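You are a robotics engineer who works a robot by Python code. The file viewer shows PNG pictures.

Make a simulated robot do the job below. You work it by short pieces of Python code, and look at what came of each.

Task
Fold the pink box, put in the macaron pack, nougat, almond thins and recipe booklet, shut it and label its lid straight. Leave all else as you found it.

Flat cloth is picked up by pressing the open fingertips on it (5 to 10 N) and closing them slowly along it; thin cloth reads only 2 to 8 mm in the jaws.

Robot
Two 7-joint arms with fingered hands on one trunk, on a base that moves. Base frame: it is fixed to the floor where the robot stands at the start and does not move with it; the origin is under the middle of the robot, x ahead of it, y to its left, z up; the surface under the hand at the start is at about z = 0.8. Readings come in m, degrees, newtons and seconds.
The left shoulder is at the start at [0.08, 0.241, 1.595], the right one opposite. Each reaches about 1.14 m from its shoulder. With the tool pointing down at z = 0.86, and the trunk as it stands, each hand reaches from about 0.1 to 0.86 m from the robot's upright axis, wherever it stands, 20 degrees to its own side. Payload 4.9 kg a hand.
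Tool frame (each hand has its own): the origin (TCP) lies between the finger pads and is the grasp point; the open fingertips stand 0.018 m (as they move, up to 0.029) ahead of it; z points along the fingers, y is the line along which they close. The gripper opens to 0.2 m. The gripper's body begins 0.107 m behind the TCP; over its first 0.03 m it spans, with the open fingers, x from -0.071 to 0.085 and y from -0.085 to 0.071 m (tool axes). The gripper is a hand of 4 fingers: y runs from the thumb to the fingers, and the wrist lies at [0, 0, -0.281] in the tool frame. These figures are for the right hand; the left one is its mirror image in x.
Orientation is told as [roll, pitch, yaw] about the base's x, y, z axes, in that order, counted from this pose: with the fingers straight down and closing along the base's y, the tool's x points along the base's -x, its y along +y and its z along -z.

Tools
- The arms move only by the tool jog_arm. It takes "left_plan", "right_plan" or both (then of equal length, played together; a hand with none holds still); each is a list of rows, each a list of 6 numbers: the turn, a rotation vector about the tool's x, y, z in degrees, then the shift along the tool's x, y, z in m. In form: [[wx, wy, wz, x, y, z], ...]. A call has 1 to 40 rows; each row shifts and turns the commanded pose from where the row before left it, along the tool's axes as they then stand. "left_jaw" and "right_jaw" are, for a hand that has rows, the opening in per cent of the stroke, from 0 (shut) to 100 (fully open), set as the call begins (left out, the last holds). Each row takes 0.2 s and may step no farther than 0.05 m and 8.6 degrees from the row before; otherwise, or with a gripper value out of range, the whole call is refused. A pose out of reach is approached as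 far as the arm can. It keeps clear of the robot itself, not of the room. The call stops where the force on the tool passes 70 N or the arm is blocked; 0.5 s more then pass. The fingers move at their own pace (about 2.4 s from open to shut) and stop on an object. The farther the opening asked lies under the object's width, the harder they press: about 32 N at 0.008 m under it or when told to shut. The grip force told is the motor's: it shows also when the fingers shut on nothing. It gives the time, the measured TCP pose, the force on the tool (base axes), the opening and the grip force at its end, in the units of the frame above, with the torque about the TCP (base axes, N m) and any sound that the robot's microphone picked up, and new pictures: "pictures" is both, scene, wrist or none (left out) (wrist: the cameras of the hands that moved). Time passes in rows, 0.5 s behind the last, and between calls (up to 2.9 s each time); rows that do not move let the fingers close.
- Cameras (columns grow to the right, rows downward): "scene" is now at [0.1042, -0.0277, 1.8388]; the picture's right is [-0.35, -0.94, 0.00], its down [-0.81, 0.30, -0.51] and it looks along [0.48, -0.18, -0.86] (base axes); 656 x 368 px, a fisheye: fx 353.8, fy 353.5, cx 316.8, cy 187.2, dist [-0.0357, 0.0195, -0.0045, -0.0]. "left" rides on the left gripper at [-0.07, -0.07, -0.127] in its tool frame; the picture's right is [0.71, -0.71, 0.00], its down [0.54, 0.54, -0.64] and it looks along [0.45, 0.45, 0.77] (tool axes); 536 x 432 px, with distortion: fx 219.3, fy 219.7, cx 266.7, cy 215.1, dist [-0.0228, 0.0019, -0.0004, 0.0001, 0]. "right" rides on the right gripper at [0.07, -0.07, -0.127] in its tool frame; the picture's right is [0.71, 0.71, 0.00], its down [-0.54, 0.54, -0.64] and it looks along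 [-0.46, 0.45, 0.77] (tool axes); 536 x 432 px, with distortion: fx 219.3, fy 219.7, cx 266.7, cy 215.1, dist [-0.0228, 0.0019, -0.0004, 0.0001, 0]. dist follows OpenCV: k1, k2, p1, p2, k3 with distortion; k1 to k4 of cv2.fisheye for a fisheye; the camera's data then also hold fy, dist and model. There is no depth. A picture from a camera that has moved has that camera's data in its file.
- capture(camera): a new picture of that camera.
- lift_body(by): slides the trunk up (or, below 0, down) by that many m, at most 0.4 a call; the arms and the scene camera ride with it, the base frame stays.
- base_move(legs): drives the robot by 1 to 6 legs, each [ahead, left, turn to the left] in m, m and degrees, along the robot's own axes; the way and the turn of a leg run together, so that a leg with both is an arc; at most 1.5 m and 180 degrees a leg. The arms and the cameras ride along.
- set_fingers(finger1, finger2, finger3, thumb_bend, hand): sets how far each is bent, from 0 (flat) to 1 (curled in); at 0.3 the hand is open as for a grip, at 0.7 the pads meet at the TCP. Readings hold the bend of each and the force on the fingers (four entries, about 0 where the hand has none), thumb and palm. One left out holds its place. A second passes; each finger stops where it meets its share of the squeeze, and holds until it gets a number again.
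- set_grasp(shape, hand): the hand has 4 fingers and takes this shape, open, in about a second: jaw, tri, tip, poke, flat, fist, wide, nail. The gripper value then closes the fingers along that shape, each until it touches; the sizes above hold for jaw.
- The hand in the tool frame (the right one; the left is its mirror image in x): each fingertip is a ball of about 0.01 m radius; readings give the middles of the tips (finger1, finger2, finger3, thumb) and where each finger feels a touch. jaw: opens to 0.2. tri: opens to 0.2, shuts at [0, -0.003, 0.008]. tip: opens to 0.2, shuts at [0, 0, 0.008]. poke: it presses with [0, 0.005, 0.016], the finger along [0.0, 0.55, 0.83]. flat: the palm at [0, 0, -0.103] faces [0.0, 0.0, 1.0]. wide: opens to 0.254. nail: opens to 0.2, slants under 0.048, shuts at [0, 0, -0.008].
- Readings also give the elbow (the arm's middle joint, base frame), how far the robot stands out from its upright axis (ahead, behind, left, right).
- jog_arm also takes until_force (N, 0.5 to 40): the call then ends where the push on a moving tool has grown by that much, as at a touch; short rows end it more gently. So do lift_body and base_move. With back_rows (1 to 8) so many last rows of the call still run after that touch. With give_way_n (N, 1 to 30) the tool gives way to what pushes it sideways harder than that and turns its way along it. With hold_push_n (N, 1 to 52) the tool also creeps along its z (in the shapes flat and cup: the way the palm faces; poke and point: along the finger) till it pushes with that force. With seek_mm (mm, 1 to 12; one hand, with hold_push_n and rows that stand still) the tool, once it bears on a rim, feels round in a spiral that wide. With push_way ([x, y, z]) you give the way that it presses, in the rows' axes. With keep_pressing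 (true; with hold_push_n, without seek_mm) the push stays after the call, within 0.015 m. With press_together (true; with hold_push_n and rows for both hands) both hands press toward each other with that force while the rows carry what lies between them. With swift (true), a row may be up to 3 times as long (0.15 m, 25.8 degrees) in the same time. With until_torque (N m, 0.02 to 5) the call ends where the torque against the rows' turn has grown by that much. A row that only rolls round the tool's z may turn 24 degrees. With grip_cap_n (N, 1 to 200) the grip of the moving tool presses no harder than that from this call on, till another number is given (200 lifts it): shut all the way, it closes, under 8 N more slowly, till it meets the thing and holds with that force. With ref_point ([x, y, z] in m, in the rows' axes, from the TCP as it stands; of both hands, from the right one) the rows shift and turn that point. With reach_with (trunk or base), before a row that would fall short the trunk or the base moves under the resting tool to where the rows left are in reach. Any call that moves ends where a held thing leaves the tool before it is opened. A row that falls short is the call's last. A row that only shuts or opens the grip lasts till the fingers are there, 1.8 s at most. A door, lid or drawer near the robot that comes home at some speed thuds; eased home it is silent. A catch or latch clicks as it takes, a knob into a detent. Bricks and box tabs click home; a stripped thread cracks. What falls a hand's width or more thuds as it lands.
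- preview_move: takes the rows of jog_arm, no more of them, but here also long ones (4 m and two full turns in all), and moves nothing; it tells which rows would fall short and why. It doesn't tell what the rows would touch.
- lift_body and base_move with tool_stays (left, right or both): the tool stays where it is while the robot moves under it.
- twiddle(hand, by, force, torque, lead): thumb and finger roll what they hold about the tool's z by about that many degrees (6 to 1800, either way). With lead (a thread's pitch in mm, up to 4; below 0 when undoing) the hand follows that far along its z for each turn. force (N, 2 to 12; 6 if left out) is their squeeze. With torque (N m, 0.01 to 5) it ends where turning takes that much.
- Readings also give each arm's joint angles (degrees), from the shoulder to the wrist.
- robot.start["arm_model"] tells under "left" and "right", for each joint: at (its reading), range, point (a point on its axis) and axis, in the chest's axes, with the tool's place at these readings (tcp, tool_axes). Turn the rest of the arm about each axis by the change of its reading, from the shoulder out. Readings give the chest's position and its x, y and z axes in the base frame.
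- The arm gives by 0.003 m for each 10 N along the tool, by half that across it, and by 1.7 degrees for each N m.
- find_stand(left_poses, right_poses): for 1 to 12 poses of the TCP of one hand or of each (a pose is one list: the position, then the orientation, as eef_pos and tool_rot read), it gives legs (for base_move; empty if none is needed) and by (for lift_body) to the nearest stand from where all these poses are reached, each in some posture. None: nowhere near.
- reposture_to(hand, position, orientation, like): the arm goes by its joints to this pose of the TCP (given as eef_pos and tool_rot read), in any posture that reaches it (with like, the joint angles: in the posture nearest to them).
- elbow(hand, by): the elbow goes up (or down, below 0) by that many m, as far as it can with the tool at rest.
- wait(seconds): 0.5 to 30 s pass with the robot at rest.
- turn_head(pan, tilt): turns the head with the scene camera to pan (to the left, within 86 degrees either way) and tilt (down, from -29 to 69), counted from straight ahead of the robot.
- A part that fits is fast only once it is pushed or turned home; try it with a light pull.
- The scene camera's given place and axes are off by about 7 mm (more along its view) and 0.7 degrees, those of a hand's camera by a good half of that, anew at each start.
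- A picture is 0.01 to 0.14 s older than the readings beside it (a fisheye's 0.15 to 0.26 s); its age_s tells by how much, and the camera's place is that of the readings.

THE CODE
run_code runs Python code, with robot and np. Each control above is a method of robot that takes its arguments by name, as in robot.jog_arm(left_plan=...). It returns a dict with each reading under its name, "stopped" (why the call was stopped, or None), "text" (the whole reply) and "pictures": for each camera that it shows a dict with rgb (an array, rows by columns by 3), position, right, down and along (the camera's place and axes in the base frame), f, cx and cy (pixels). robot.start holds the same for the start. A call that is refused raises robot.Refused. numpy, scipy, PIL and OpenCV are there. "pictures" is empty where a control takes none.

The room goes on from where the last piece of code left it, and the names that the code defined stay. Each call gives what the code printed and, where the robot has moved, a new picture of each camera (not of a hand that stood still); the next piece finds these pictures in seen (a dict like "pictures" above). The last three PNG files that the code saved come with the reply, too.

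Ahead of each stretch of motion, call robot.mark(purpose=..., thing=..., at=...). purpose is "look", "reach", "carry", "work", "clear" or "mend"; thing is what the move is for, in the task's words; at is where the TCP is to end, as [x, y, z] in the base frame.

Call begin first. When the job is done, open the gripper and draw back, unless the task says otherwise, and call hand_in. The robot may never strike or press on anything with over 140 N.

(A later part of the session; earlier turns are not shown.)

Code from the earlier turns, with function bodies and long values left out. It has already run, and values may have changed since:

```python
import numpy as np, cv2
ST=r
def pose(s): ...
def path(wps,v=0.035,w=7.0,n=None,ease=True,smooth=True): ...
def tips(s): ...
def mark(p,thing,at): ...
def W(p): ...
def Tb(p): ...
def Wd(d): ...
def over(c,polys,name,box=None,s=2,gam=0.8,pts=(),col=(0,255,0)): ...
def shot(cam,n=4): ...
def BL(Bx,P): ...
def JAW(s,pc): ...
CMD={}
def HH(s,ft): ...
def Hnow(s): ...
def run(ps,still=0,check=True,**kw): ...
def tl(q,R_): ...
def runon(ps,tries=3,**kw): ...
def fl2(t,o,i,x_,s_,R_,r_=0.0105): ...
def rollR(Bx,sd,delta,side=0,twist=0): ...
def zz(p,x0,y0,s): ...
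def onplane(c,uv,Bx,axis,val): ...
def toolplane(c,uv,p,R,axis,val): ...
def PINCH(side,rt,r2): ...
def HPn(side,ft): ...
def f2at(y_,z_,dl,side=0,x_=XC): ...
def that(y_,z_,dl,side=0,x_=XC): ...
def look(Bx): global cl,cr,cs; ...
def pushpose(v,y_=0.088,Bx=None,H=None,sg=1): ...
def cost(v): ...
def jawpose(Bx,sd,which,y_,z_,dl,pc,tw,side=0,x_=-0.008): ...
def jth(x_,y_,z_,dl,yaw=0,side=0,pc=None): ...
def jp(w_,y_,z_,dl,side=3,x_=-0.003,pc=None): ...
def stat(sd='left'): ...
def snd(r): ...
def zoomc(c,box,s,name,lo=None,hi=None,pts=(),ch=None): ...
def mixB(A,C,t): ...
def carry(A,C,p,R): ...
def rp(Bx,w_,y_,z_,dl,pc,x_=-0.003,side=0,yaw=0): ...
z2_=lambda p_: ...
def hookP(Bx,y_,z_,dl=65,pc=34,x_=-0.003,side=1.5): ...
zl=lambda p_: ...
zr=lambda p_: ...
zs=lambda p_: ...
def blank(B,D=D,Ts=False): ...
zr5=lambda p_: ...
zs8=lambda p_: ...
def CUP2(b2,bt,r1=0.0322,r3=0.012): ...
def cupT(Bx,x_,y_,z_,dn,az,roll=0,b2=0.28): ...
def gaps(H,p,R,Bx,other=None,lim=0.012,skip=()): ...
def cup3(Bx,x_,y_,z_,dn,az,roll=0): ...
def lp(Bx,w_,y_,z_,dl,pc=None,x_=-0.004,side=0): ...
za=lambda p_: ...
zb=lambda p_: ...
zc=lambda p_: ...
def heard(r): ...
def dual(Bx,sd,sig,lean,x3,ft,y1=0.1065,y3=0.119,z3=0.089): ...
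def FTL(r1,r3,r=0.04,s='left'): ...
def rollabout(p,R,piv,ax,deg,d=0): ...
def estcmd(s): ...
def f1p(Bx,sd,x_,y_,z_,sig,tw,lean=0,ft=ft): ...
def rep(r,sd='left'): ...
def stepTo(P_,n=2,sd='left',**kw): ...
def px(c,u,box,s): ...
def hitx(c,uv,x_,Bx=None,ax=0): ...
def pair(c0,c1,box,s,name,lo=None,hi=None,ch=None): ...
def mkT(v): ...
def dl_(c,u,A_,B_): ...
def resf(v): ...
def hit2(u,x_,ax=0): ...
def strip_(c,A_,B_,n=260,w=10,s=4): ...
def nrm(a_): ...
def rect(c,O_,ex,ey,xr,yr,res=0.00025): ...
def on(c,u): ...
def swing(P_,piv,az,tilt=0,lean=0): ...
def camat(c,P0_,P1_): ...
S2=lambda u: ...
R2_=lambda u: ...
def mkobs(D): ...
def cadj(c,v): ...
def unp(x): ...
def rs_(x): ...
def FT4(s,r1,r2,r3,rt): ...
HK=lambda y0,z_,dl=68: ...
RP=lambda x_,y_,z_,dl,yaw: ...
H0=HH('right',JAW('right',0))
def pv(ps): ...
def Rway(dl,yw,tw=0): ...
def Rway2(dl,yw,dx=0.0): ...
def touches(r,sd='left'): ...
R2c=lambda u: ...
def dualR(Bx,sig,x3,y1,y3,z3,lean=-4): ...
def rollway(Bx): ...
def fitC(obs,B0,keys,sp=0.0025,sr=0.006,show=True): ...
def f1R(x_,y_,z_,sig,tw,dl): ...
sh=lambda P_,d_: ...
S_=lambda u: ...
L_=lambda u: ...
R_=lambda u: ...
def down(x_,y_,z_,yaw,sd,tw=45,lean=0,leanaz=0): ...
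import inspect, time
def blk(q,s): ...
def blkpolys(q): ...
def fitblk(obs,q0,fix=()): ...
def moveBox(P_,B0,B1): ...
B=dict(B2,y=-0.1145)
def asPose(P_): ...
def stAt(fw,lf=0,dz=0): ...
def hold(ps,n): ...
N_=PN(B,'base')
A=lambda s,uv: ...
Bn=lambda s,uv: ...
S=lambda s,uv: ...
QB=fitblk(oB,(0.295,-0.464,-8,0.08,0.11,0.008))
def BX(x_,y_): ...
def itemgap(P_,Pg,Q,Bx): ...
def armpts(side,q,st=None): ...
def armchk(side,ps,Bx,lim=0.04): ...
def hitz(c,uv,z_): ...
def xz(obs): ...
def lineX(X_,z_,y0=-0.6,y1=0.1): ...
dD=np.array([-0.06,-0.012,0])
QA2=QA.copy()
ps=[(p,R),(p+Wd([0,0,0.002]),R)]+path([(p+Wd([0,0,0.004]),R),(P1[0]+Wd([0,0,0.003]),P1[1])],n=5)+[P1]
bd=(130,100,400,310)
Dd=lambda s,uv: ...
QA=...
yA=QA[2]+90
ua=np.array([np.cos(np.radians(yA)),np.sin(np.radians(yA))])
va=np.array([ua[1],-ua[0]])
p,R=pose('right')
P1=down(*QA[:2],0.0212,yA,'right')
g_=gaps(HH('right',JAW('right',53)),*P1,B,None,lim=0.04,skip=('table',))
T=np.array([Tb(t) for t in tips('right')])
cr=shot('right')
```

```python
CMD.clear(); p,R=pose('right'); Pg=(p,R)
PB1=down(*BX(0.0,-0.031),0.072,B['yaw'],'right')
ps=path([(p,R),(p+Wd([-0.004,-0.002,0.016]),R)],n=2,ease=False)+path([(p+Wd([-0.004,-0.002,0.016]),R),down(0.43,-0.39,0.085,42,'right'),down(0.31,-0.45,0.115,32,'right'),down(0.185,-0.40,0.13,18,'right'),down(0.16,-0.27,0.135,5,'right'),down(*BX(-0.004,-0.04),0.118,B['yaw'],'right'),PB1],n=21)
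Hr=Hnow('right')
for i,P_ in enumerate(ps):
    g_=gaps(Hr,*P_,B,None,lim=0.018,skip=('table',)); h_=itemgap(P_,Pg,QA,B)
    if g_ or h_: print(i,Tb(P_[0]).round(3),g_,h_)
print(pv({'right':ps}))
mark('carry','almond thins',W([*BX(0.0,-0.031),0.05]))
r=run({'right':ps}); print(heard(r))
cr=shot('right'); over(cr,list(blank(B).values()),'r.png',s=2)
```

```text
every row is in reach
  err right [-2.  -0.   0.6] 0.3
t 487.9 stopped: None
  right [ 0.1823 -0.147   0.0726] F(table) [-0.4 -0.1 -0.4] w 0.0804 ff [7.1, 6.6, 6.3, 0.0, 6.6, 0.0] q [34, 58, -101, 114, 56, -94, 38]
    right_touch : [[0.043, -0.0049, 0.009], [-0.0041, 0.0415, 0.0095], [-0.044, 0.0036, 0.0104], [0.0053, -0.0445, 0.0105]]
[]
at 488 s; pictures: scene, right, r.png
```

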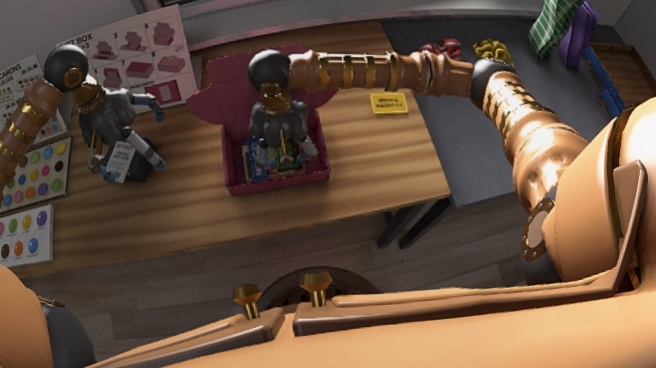

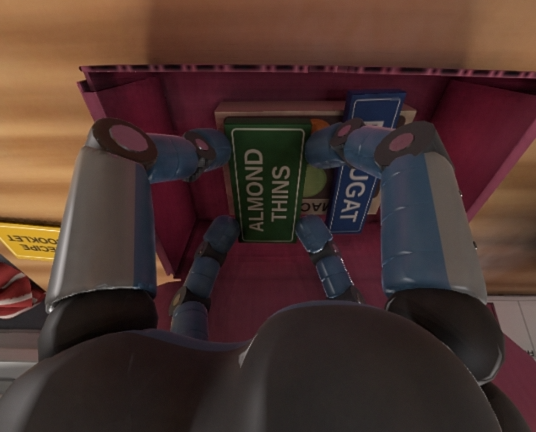

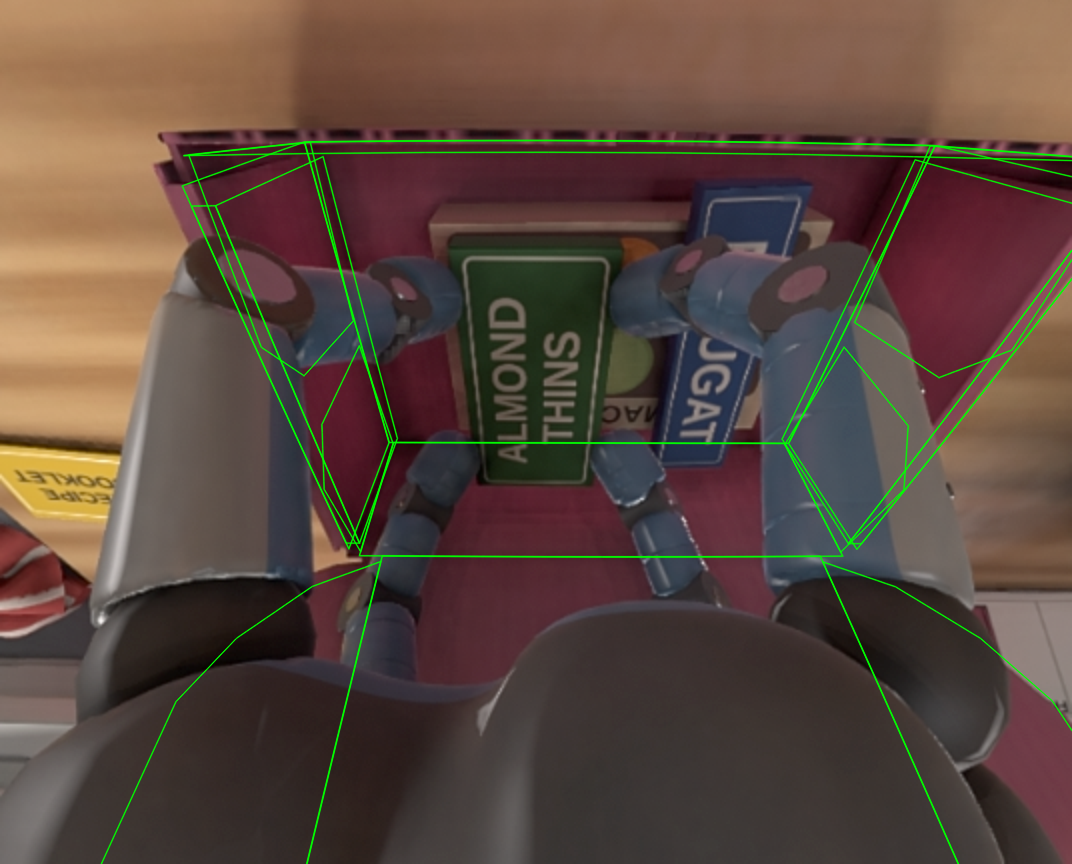

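```python
crT=cr; CMD.clear(); p,R=pose('right')
r=run({'right':path([(p,R),(p+Wd([0,-0.002,-0.012]),R),(p+Wd([0,-0.002,-0.029]),R)],n=6,ease=False)},until_force=2.5); print(heard(r)); print([BL(B,t).round(4) for t in tips('right')])
```

```text
t 489.6 stopped: stopped in row 6 (right hand): the force on the tool changed by as much as was asked; the commanded pose now lies on the row's line, as far along as the tool got
  right [ 0.1828 -0.1479  0.0533] F(table) [-0.2 -1.1  2.2] w 0.0811 ff [6.9, 7.1, 7.0, 0.0, 6.9, 0.0] q [35, 57, -103, 113, 54, -92, 37]
    right_touch : [[0.0431, -0.0051, 0.0099], [-0.0042, 0.0426, 0.0103], [-0.044, 0.0035, 0.01], [0.0046, -0.0438, 0.0101]]
[]
[array([-0.0362,  0.0022,  0.0418]), array([0.0316, 0.0009, 0.0425]), array([ 0.0323, -0.0665,  0.0426]), array([-0.036 , -0.0665,  0.043 ])]
at 490 s; pictures: scene, right
```

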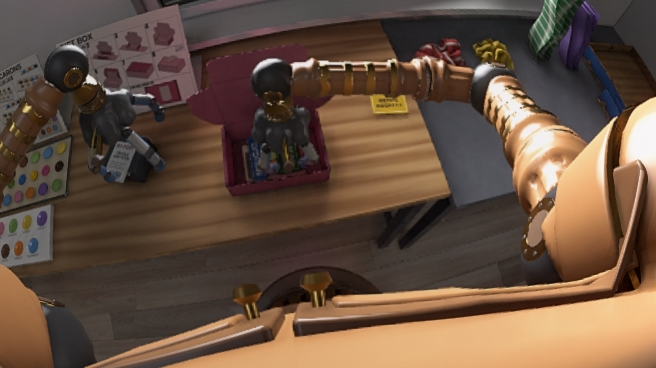

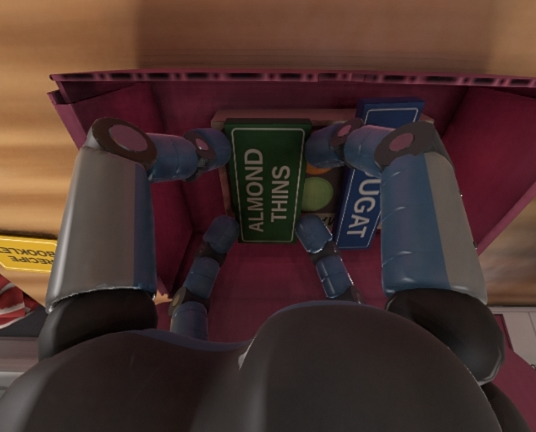

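```python
CMD.clear(); p,R=pose('right')
PK1=down(QB[0]-0.004,QB[1],0.06,QB[2],'right')
ps=[(p,R)]*3+path([(p,R),(p+Wd([-0.001,0,0.04]),R),down(*BX(-0.01,-0.06),0.125,-2,'right'),down(0.165,-0.29,0.125,-4,'right'),down(0.215,-0.42,0.10,-7,'right'),PK1],n=15)
Hr=HH('right',JAW('right',49))
for i,P_ in enumerate(ps):
    g_=gaps(Hr,*P_,B,None,lim=0.015,skip=('table',))
    if g_: print(i,Tb(P_[0]).round(3),g_)
mark('reach','recipe booklet',PK1[0])
r=runon({'right':ps},right_jaw=49); print(heard(r))
cr=shot('right',8); over(cr,blkpolys(QB),'r.png',box=(150,70,390,270),s=4); cs=shot('scene',8); over(cs,[],'s.png',box=(180,20,440,210),s=4)
```

```text
err right [-5.1 -1.6 -2.5] 0.2
t 494.5 stopped: None
  right [ 0.2862 -0.4652  0.0575] F(table) [0.8 0.3 0.4] w 0.0991 ff [0.0, 0.0, 0.0, 0.0, 0.0, 0.0] q [65, 66, -104, 104, 63, -83, 7]
[]
at 495 s; pictures: scene, right, r.png, s.png
```

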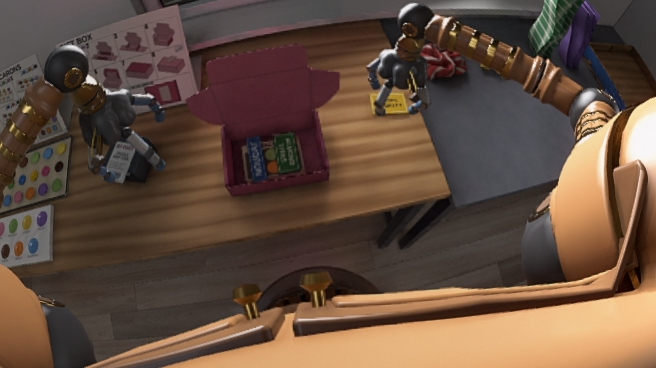

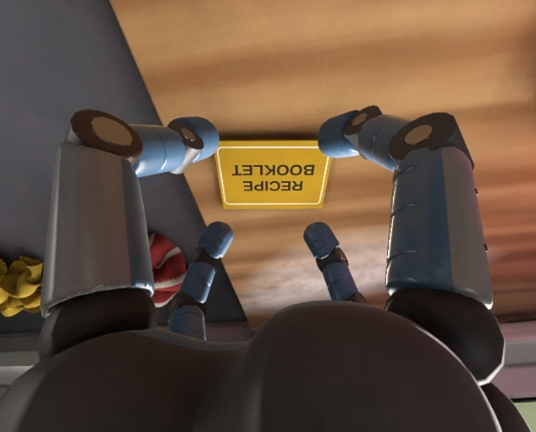

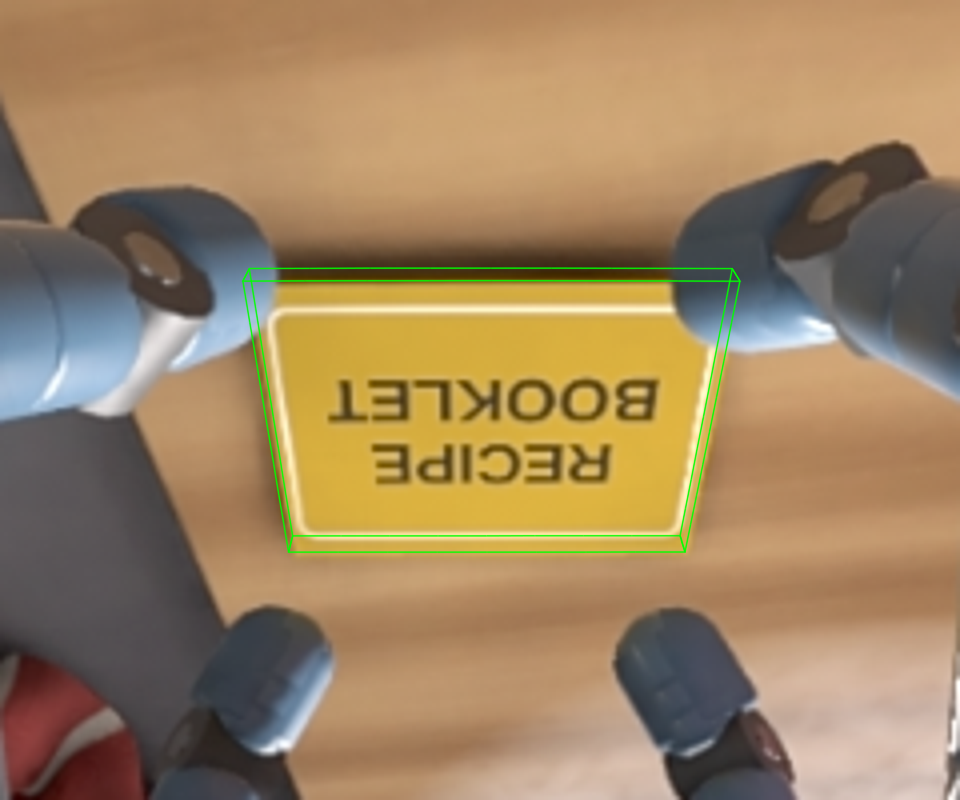

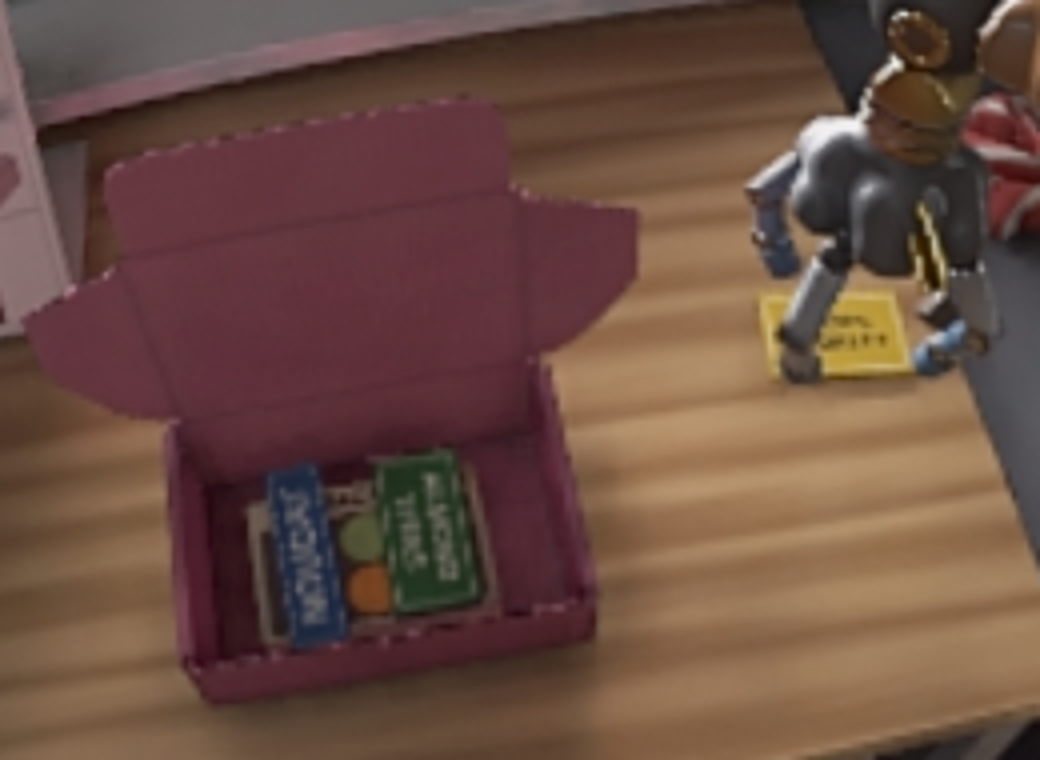

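```python
QB[0]+=0.001; CMD.clear(); p,R=pose('right'); P1=down(QB[0],QB[1],0.0235,QB[2],'right')
mark('reach','recipe booklet',P1[0])
r=runon({'right':path([(p,R),(P1[0]+Wd([0,0,0.018]),P1[1]),P1],n=5)},right_jaw=65)
ub=np.array([np.cos(np.radians(QB[2])),np.sin(np.radians(QB[2]))]); vb=np.array([-ub[1],ub[0]])
def uvB():
    T=np.array([Tb(t) for t in tips('right')]); o=np.c_[(T[:,:2]-QB[:2])@ub,(T[:,:2]-QB[:2])@vb]; print(T[:,2].round(4),'u,v',o.round(4).tolist()); return o.mean(0)
e=uvB()
cr=shot('right'); over(cr,blkpolys(QB),'r.png',box=(130,70,410,290),s=4)
```

```text
err right [ 5.  -1.  -0.7] 0.2
t 496.0 stopped: None
  right [ 0.3013 -0.4646  0.0228] F(table) [-0.   0.1 -0.6] w 0.1286 ff [0.0, 0.0, 0.0, 0.0, 0.0, 0.1] q [63, 64, -105, 99, 61, -81, 5]
[0.0148 0.0149 0.0146 0.0146] u,v [[-0.0473, 0.0524], [0.0568, 0.0521], [0.0581, -0.0533], [-0.048, -0.0538]]
at 496 s; pictures: scene, right, r.png
```

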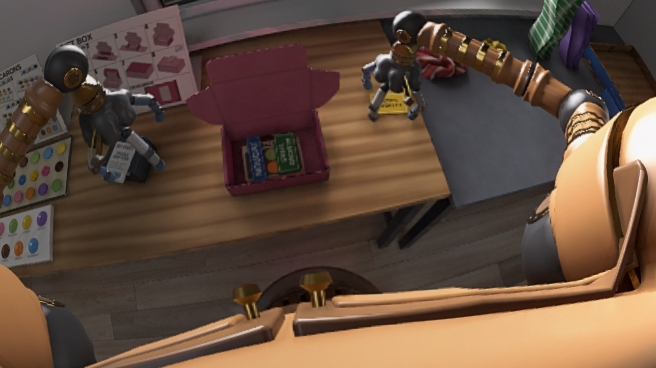

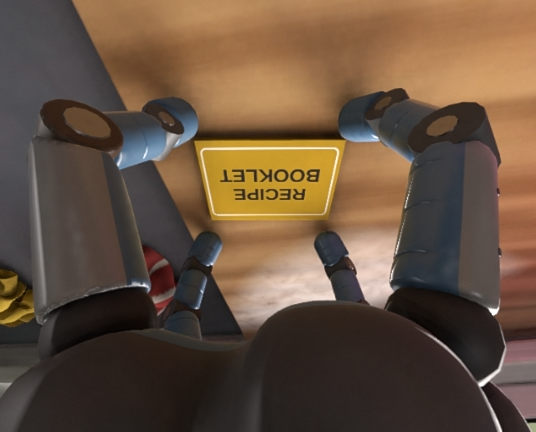

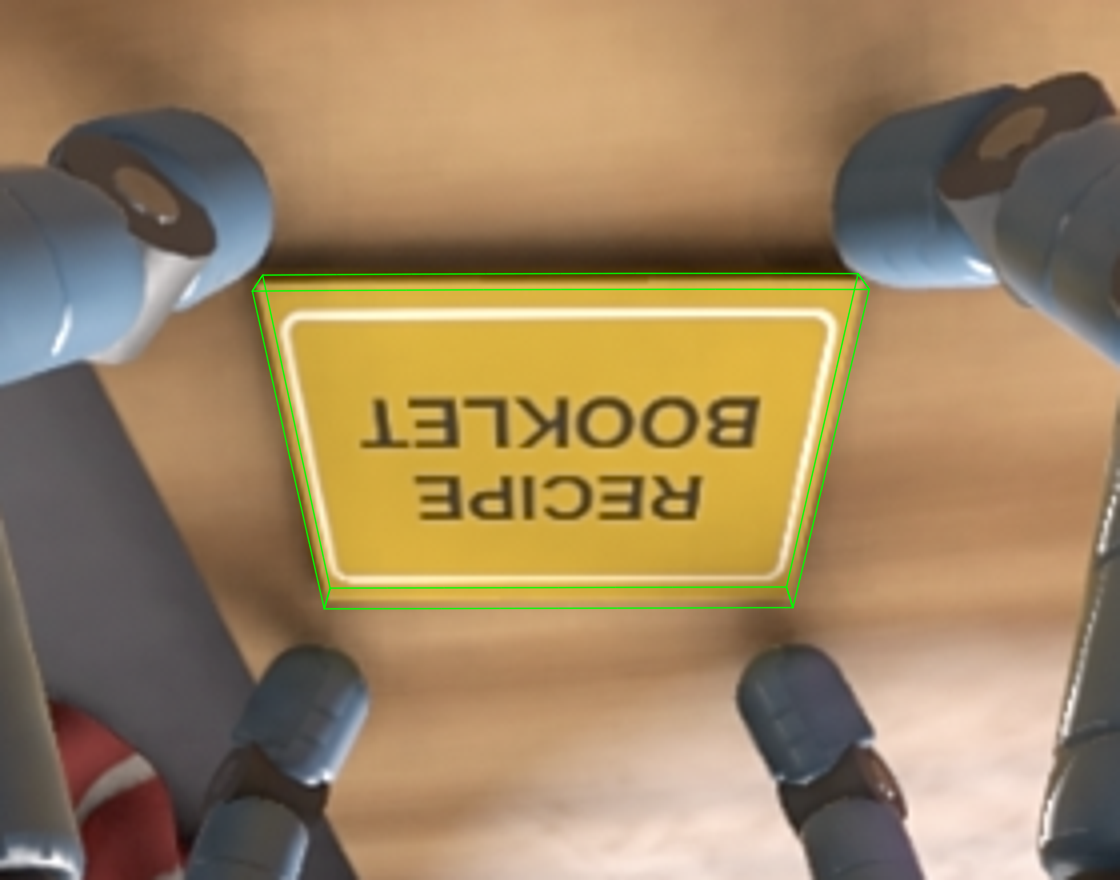

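```python
QB[0]-=0.0012; CMD.clear(); p,R=pose('right'); P1=down(QB[0],QB[1],0.0205,QB[2],'right')
r=runon({'right':path([(p,R),P1],n=2)}); e=uvB()
if np.abs(e).max()<0.0035:
    CMD.clear(); r=run({'right':[pose('right')]*6},right_jaw=0,grip_cap_n=6,hold_push_n=3); uvB()
cr=shot('right'); over(cr,blkpolys(QB),'r.png',box=(130,70,410,290),s=4)
```

```text
err right [-0.7  1.3  0.4] 0.2
t 496.7 stopped: None
  right [ 0.2944 -0.4623  0.0209] F(table) [-1.   0.8 -0.2] w 0.1286 ff [0.0, 0.1, 0.0, 0.0, 0.1, 0.0] q [64, 63, -105, 100, 61, -81, 6]
[0.0127 0.0132 0.0129 0.0125] u,v [[-0.0533, 0.0539], [0.0508, 0.0536], [0.0521, -0.0518], [-0.054, -0.0523]]
  err right [ 0.1 -0.3  0. ] 0.3
t 499.9 stopped: None
  right [ 0.2944 -0.4626  0.0209] F(table) [ 0.2 -0.1  2.9] w 0.0925 ff [4.6, 4.1, 4.7, 0.0, 5.1, 0.1] q [64, 63, -105, 100, 61, -81, 6]
    right_touch : [[0.0541, 0.003, 0.0186], [0.0031, 0.0557, 0.0194], [-0.0552, -0.003, 0.0189], [-0.0042, -0.0569, 0.0187]]
[0.0132 0.0125 0.0129 0.0129] u,v [[-0.0419, 0.0381], [0.0404, 0.038], [0.0405, -0.038], [-0.0392, -0.0381]]
at 500 s; pictures: scene, right, r.png
```

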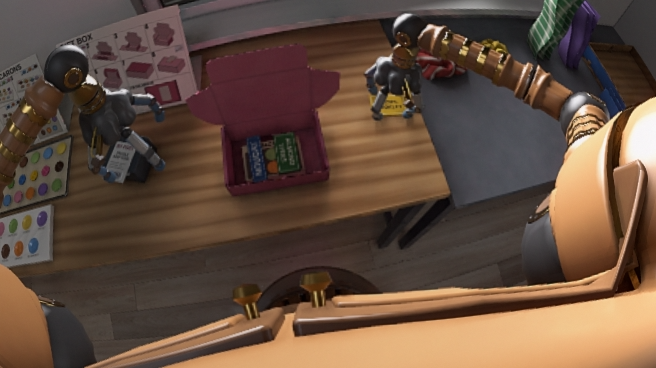

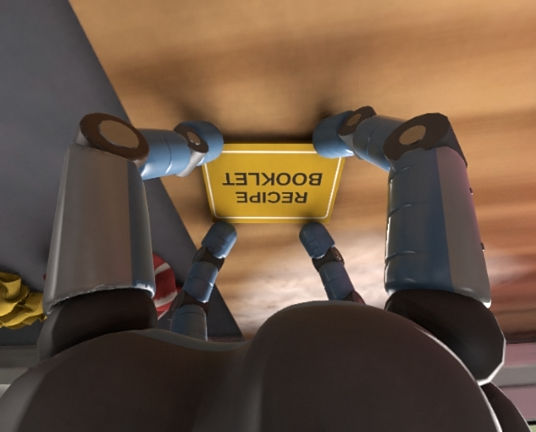

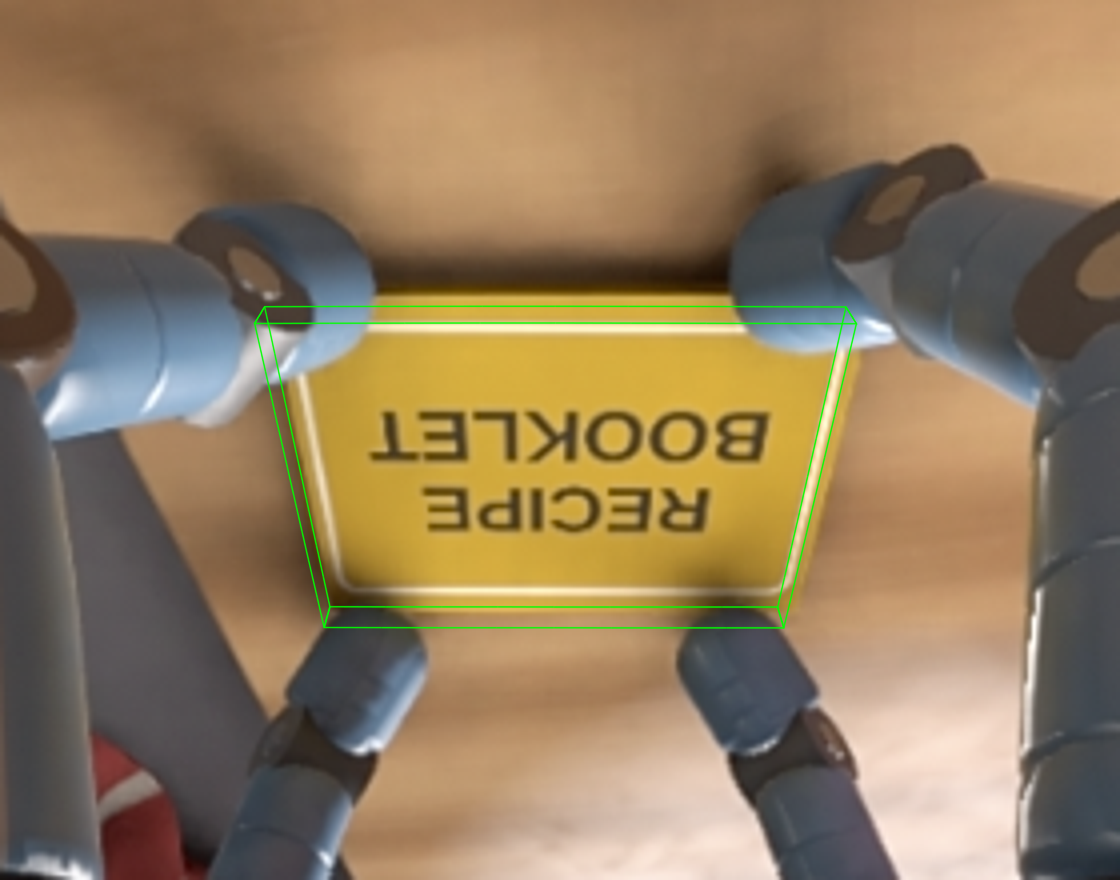

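```python
c0=shot('right'); CMD.clear(); p,R=pose('right'); Pg=(p,R)
mark('carry','recipe booklet',W([*BX(0.0,-0.031),0.06]))
r=run({'right':path([(p,R),(p+Wd([0,0,0.022]),R)],n=4,ease=False)}); print(heard(r)); uvB()
cr=shot('right'); pair(c0,cr,(170,110,370,250),3,'r.png')
```

```text
err right [ 0.2 -0.3 -1.7] 0.4
t 501.1 stopped: None
  right [ 0.2946 -0.4628  0.0412] F(table) [ 0.8 -0.9 -0.5] w 0.0919 ff [4.0, 4.1, 4.4, 0.0, 5.0, 0.0] q [64, 64, -104, 102, 61, -83, 7]
    right_touch : [[0.0537, 0.0022, 0.0188], [0.0019, 0.0553, 0.0189], [-0.0537, -0.002, 0.0192], [-0.0056, -0.0578, 0.0188]]
[]
[0.0334 0.0327 0.0333 0.0336] u,v [[-0.0401, 0.0372], [0.0408, 0.0375], [0.0397, -0.0359], [-0.0402, -0.0392]]
at 501 s; pictures: scene, right, r.png
```

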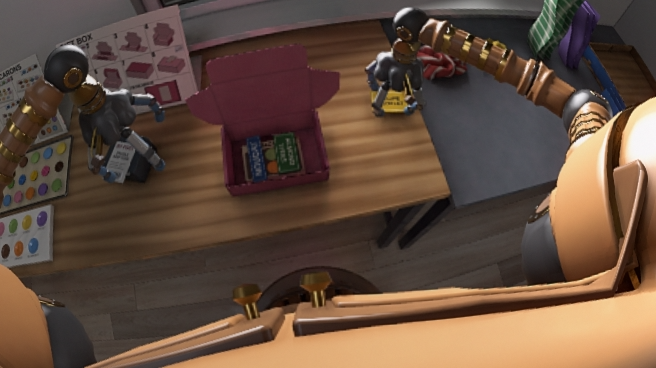

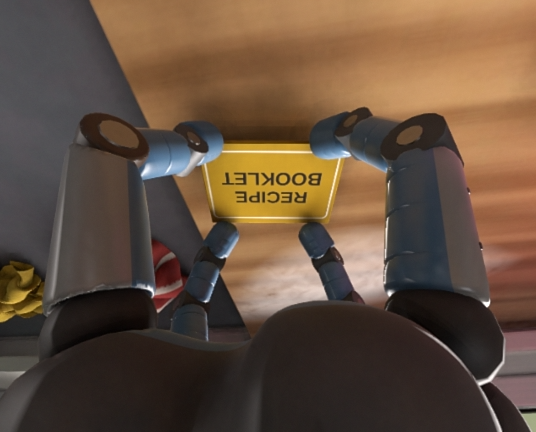

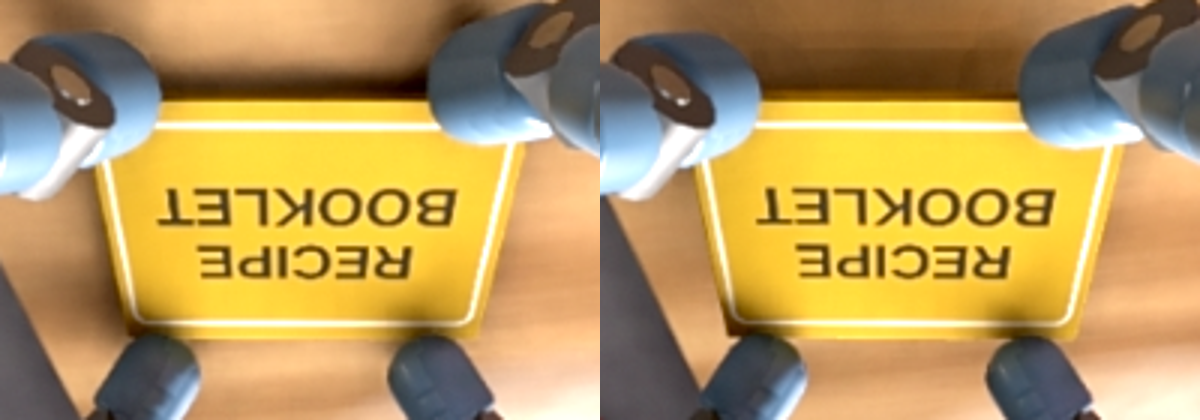

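```python
CMD.clear(); p,R=pose('right'); QB[5]=0.003
PB1=down(*BX(-0.001,-0.036),0.08,B['yaw'],'right')
ps=path([(p,R),down(0.25,-0.45,0.085,-7,'right'),down(0.175,-0.385,0.12,-5,'right'),down(0.16,-0.27,0.13,-3,'right'),down(*BX(-0.005,-0.045),0.118,B['yaw'],'right'),PB1],n=17)
Hr=Hnow('right')
for i,P_ in enumerate(ps):
    g_=gaps(Hr,*P_,B,None,lim=0.015,skip=('table',)); h_=itemgap(P_,Pg,QB,B)
    if g_ or h_: print(i,Tb(P_[0]).round(3),g_,h_)
r=run({'right':ps}); print(heard(r))
if r['stopped'] is None and min(ST['right_finger forces'][:3])>1.5:
    CMD.clear(); p,R=pose('right'); e=Tb(PB1[0])-Tb(p); e[2]=0
    r=run({'right':path([(p,R),(p+Wd(e+[0,0,-0.008]),R),(p+Wd(e+[0,0,-0.025]),R)],n=5,ease=False)},until_force=2); print(heard(r)); print([BL(B,t).round(4) for t in tips('right')])
```

```text
err right [ 2.3 -0.2  0.7] 0.5
t 505.5 stopped: None
  right [ 0.1854 -0.1522  0.0807] F(table) [0.9 0.6 0.2] w 0.091 ff [4.0, 4.2, 4.3, 0.0, 4.3, 0.0] q [35, 58, -101, 116, 56, -95, 38]
    right_touch : [[0.0533, 0.0005, 0.0192], [0.0025, 0.0539, 0.019], [-0.0533, -0.0012, 0.0194], [-0.0046, -0.0586, 0.0176]]
[]
t 507.1 stopped: stopped in row 5 (right hand): the force on the tool changed by as much as was asked; the commanded pose now lies on the row's line, as far along as the tool got
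  right [ 0.1808 -0.1513  0.0638] F(table) [-0.1 -0.9  0.3] w 0.091 ff [5.3, 4.2, 5.2, 0.1, 5.4, 0.1] q [36, 56, -102, 115, 54, -94, 37]
    right_touch : [[0.0527, 0.0006, 0.0176], [0.0015, 0.0544, 0.0183], [-0.0535, -0.0007, 0.0183], [-0.0047, -0.0574, 0.018]]
[]
[array([-0.0421,  0.0001,  0.0513]), array([0.0377, 0.0012, 0.0523]), array([ 0.037 , -0.0718,  0.0518]), array([-0.042 , -0.0736,  0.0521])]
at 507 s; pictures: scene, right
```

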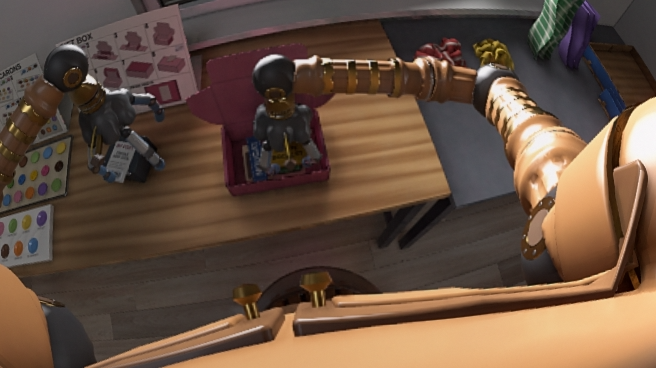

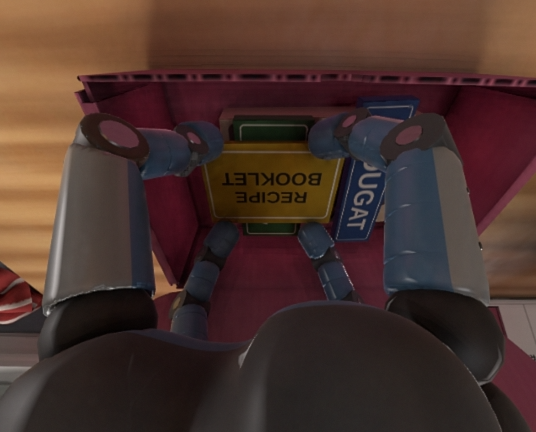

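```python
nm,C,rad=HH('right',JAW('right',0)); print(len(nm))
for n_,c_,r_ in zip(nm,C,rad):
    if not n_.startswith(('f1','f3','th')): print(n_,c_.round(3),round(r_,4))
print(H0[1][:3] if 'H0' in globals() else None)
print(blank(B).keys()); print(BL(B,blank(B)['lid']).round(4)); print(BL(B,blank(B)['wR']).round(4)); print(BL(B,blank(B)['tR']).round(4)); print(BL(B,blank(B)['F']).round(4))
print(rollR({'yaw':B['yaw']},'R',30,0).T@N_, rollR({'yaw':B['yaw']},'L',30,0).T@N_)
```

```text
70
f2 [ 0.     0.059 -0.11 ] 0.0135
f2 [ 0.     0.057 -0.098] 0.0135
f2 [ 0.     0.054 -0.086] 0.0135
f2 [ 0.     0.052 -0.074] 0.0135
f2 [ 0.     0.049 -0.061] 0.0135
f2 [ 0.     0.047 -0.049] 0.012
f2 [ 0.     0.041 -0.041] 0.012
f2 [ 0.     0.035 -0.032] 0.012
f2 [ 0.     0.029 -0.024] 0.012
f2 [ 0.     0.024 -0.015] 0.012
f2 [ 0.     0.019 -0.008] 0.012
f2 [0.    0.015 0.   ] 0.012
f2tip [0.    0.01  0.008] 0.012
palm [ 0.045  0.    -0.135] 0.033
palm [ 0.039  0.022 -0.135] 0.033
palm [ 0.023  0.039 -0.135] 0.033
palm [ 0.     0.045 -0.135] 0.033
palm [-0.022  0.039 -0.135] 0.033
palm [-0.039  0.022 -0.135] 0.033
palm [-0.045  0.    -0.135] 0.033
palm [-0.039 -0.023 -0.135] 0.033
palm [-0.023 -0.039 -0.135] 0.033
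palm [-0.    -0.045 -0.135] 0.033
palm [ 0.023 -0.039 -0.135] 0.033
palm [ 0.039 -0.023 -0.135] 0.033
cam [ 0.075 -0.075 -0.137] 0.027
wrist [ 0.    0.   -0.17] 0.048
wrist [ 0.   0.  -0.2] 0.048
wrist [ 0.    0.   -0.23] 0.048
wrist [ 0.    0.   -0.26] 0.048
wrist [ 0.    0.   -0.29] 0.048
[[ 0.059   0.     -0.11  ]
 [ 0.0565  0.     -0.0978]
 [ 0.0541  0.     -0.0857]]
dict_keys(['base', 'F', 'B', 'lid', 'tuck', 'eFL', 'eBL', 'oL', 'tL', 'iL', 'wL', 'eFR', 'eBR', 'oR', 'tR', 'iR', 'wR'])
[[ 0.0865 -0.1098  0.0761]
 [ 0.1064 -0.1098  0.2287]
 [ 0.1064  0.1098  0.2287]
 [ 0.0865  0.1098  0.0761]]
[[ 0.0869 -0.1098  0.0791]
 [ 0.0886 -0.1398  0.092 ]
 [ 0.0917 -0.1658  0.1158]
 [ 0.0949 -0.1798  0.1406]
 [ 0.1025 -0.1798  0.1991]
 [ 0.1048 -0.1308  0.2169]
 [ 0.1053 -0.1098  0.2209]]
[[-0.074  -0.1241  0.0775]
 [-0.074  -0.1176  0.0775]
 [ 0.074  -0.1176  0.0775]
 [ 0.074  -0.1241  0.0775]]
[[-0.0788 -0.1214  0.    ]
 [-0.0853 -0.1214  0.076 ]
 [-0.0853  0.1214  0.076 ]
 [-0.0788  0.1214  0.    ]]
[[-1.     0.     0.   ]
 [ 0.     0.5    0.866]
 [ 0.     0.866 -0.5  ]] [[ 1.    -0.     0.   ]
 [-0.    -0.5    0.866]
 [-0.    -0.866 -0.5  ]]
at 507 s; pictures: none, as the robot has not moved
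```

```python
WP=np.array([(0.003,0),(0.016,0.03),(0.04,0.056),(0.065,0.07),(0.124,0.07),(0.142,0.021),(0.146,0)])
LP=np.array([(0,0),(0.154,0),(0.154,-0.11),(0,-0.11)])
def cp2(P2,q):
    "closest points on polygon P2 (filled) to points q"
    a=P2; b=np.roll(P2,-1,0); d=b-a; t=np.clip(((q[:,None]-a)*d).sum(2)/(d*d).sum(1),0,1); c=a+t[...,None]*d; i=np.argmin(((q[:,None]-c)**2).sum(2),1); o=c[np.arange(len(q)),i]
    cr_=d[:,0]*(q[:,None]-a)[...,1]-d[:,1]*(q[:,None]-a)[...,0]; ins=(cr_>=0).all(1)|(cr_<=0).all(1); o[ins]=q[ins]; return o
def handR(delta,psi):
    "left hand in the box frame: points inward (-y), down by delta, toward the robot by psi; twisted"
    d=np.array([-np.sin(np.radians(psi))*np.cos(np.radians(delta)),-np.cos(np.radians(psi))*np.cos(np.radians(delta)),-np.sin(np.radians(delta))]); e=np.cross(d,[0,0,1.]); e/=np.linalg.norm(e); f=np.cross(d,e)
    return np.c_[(e+f)/2**.5,(f-e)/2**.5,d]
Cc=C[[i for i,n_ in enumerate(nm) if n_[0] in 'ft']].copy(); Cc=Cc[Cc[:,2]>-0.08]; rc=np.where(Cc[:,2]>-0.001,0.010,0.012)
EG=np.vstack([np.linspace(WP[i],WP[i+1],8,endpoint=False) for i in range(4)])
def simW(way,mu=0.35,kl=0.2,kw=0.12,Wt=3.0,N=2600,show=10,dy=0,dx=0):
    "way: rows (x,y,z,delta,psi) of the tips' middle"
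    way=np.array(way,float); L=np.r_[0,np.cumsum(np.linalg.norm(np.diff(way[:,:3],axis=0),axis=1))]; xb=0;ph=np.radians(97.4);w=0.;ph0=ph;phm=ph;wm=0; S={}; out=[]; kn=1500.; prev=None
    for it in range(N+1):
        s=min(1,it/(N*0.97))*L[-1]; g=np.array([np.interp(s,L,way[:,k]) for k in range(5)]); Rh=handR(g[3],g[4]); P_=g[:3]+[dx,dy,0]+(Cc-[0,0,0.008])@Rh.T
        for sub in range(6):
            Hh=np.array([0.0865+xb,0.11,0.0761]); eu=np.array([-np.cos(ph),0,np.sin(ph)]); en=np.array([-np.sin(ph),0,-np.cos(ph)]); ev=np.cos(w)*np.array([0,1.,0])+np.sin(w)*en; Q=np.zeros(3); Kd=np.zeros((3,3)); Fz=0; cont=[]; S2={}
            def add(key,pt,n,pen,vo,mu_,wing,self_=False):
                J=np.c_[[0 if self_ else 1.,0,0],np.cross([0,1.,0],pt-Hh),np.cross(eu,pt-Hh) if wing else np.zeros(3)]
                st=S.get(key,np.zeros(3))+(vo-J@dq); st-=n*(n@st); Nn=kn*pen; m=np.linalg.norm(st)*kn
                if m>mu_*Nn: st*=mu_*Nn/m
                S2[key]=st; F=Nn*n+kn*st; return J.T@F,kn*J.T@J,F
            if it==0 and sub==0: dq=np.zeros(3)
            vP=(P_-prev) if (prev is not None and sub==0) else np.zeros_like(P_)
            for tag,P2,e2 in (('w',WP,ev),('l',LP,np.array([0,1.,0]))):
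                q=np.c_[(P_-Hh)@eu,(P_-Hh)@e2]; c=cp2(P2,q); X=Hh+c[:,:1]*eu+c[:,1:]*e2; dd=X-P_; dn=np.linalg.norm(dd,axis=1); pen=rc+0.00115-dn
                for i in np.where(pen>0)[0]:
                    a,b,F=add((tag,i),X[i],dd[i]/dn[i],pen[i],vP[i],mu,tag=='w'); Q+=a; Kd+=b; Fz-=F[2]; cont.append((tag,c[i].round(3).tolist(),round(float(np.linalg.norm(F)),1)))
            X=Hh+EG[:,:1]*eu+EG[:,1:]*ev; cc=np.c_[X[:,0],np.clip(X[:,1],0.1174,0.1235),np.minimum(X[:,2],0.078)]; dd=X-cc; dn=np.linalg.norm(dd,axis=1)+1e-9; pen=0.00215-dn
            for i in np.where((pen>0)&(X[:,0]-xb<0.0765))[0]:
                a,b,F=add(('e',i),X[i],dd[i]/dn[i],pen[i],np.zeros(3),0.55,True,True); Q+=a; Kd+=b; cont.append(('e',EG[i].round(3).tolist(),round(float(np.linalg.norm(F)),1)))
            S=S2; phm=min(phm,ph); wm=max(wm,w); k1=kl/2/(np.pi/4); k2=kw/(np.pi/4)
            Q[1]+=k1*((ph0+phm)/2-ph)-0.0145*np.cos(ph); Q[2]+=k2*(wm/2-w); Kd+=np.diag([300,k1*2,k2*2])
            fr=0.38*(Wt/2+Fz)
            if abs(Q[0])<=fr: dq=np.r_[0,np.linalg.solve(Kd[1:,1:],Q[1:])]*0.8
            else: Q[0]-=np.sign(Q[0])*fr; dq=np.linalg.solve(Kd,Q)*0.8
            dq=np.clip(dq,[-1e-4,-0.002,-0.003],[1e-4,0.002,0.003]); xb+=dq[0]; ph+=dq[1]; w+=dq[2]
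        prev=P_
        if show and it%(N//show)==0: print(g[:3].round(3),'box %.1f phi %.0f w %.0f'%(xb*1000,np.degrees(ph),np.degrees(w)),cont)
        out.append((xb,np.degrees(ph),np.degrees(w)))
    return np.array(out)
pol=lambda th,rho,y_,dl=25,psi=10:(0.0865-rho*np.cos(np.radians(th)),y_,0.0761+rho*np.sin(np.radians(th)),dl,psi)
print(np.cross([0,1.,0],[0,0,1.]),np.cross([0,0,1.],[0,1.,0]))
t0=time.time()
wayA=[pol(116,0.08,0.172),pol(85,0.08,0.166),pol(62,0.08,0.15),pol(48,0.082,0.134),pol(39,0.085,0.124),pol(25,0.086,0.124),pol(14,0.088,0.124)]
o=simW(wayA,N=800,show=16); print(time.time()-t0)
```

```text
[1. 0. 0.] [-1.  0.  0.]
[0.122 0.172 0.148] box 0.5 phi 97 w 1 [('w', [0.093, 0.07], 0.2)]
[0.112 0.171 0.15 ] box 7.3 phi 90 w 5 [('w', [0.093, 0.07], 0.1)]
[0.102 0.169 0.152] box 9.5 phi 84 w 8 [('w', [0.095, 0.069], 0.2)]
[0.092 0.168 0.154] box 9.5 phi 80 w 10 [('w', [0.098, 0.067], 0.2)]
[0.082 0.166 0.155] box 11.2 phi 76 w 14 [('w', [0.076, 0.06], 0.3)]
[0.073 0.162 0.154] box 12.4 phi 70 w 17 [('w', [0.078, 0.056], 0.4)]
[0.064 0.158 0.151] box 17.8 phi 61 w 20 [('w', [0.083, 0.051], 0.5)]
[0.055 0.153 0.149] box 25.0 phi 51 w 21 [('w', [0.091, 0.047], 0.7), ('e', [0.01, 0.015], 0.1)]
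[0.047 0.148 0.146] box 27.5 phi 42 w 18 [('w', [0.097, 0.041], 0.9), ('e', [0.01, 0.015], 1.4)]
[0.04  0.142 0.142] box 28.4 phi 35 w 15 [('w', [0.101, 0.034], 0.8), ('e', [0.01, 0.015], 1.6)]
[0.033 0.135 0.138] box 28.4 phi 30 w 14 [('w', [0.104, 0.028], 0.8), ('e', [0.01, 0.015], 1.7)]
[0.026 0.129 0.133] box 28.4 phi 25 w 13 [('w', [0.108, 0.021], 0.8), ('e', [0.01, 0.015], 1.6)]
[0.02  0.124 0.128] box 28.4 phi 21 w 12 [('w', [0.111, 0.016], 0.7), ('e', [0.01, 0.015], 1.5)]
[0.014 0.124 0.12 ] box 28.4 phi 16 w 12 [('w', [0.114, 0.016], 0.8), ('e', [0.01, 0.015], 1.5)]
[0.008 0.124 0.111] box 28.4 phi 11 w 13 [('w', [0.117, 0.016], 1.0), ('e', [0.01, 0.015], 1.6)]
[0.003 0.124 0.102] box 28.4 phi 7 w 15 [('w', [0.119, 0.016], 0.8)]
[0.001 0.124 0.097] box 28.4 phi 4 w 15 [('w', [0.121, 0.016], 0.7), ('w', [0.107, 0.013], 0.2)]
4.731493949890137
at 507 s; pictures: none, as the robot has not moved
```

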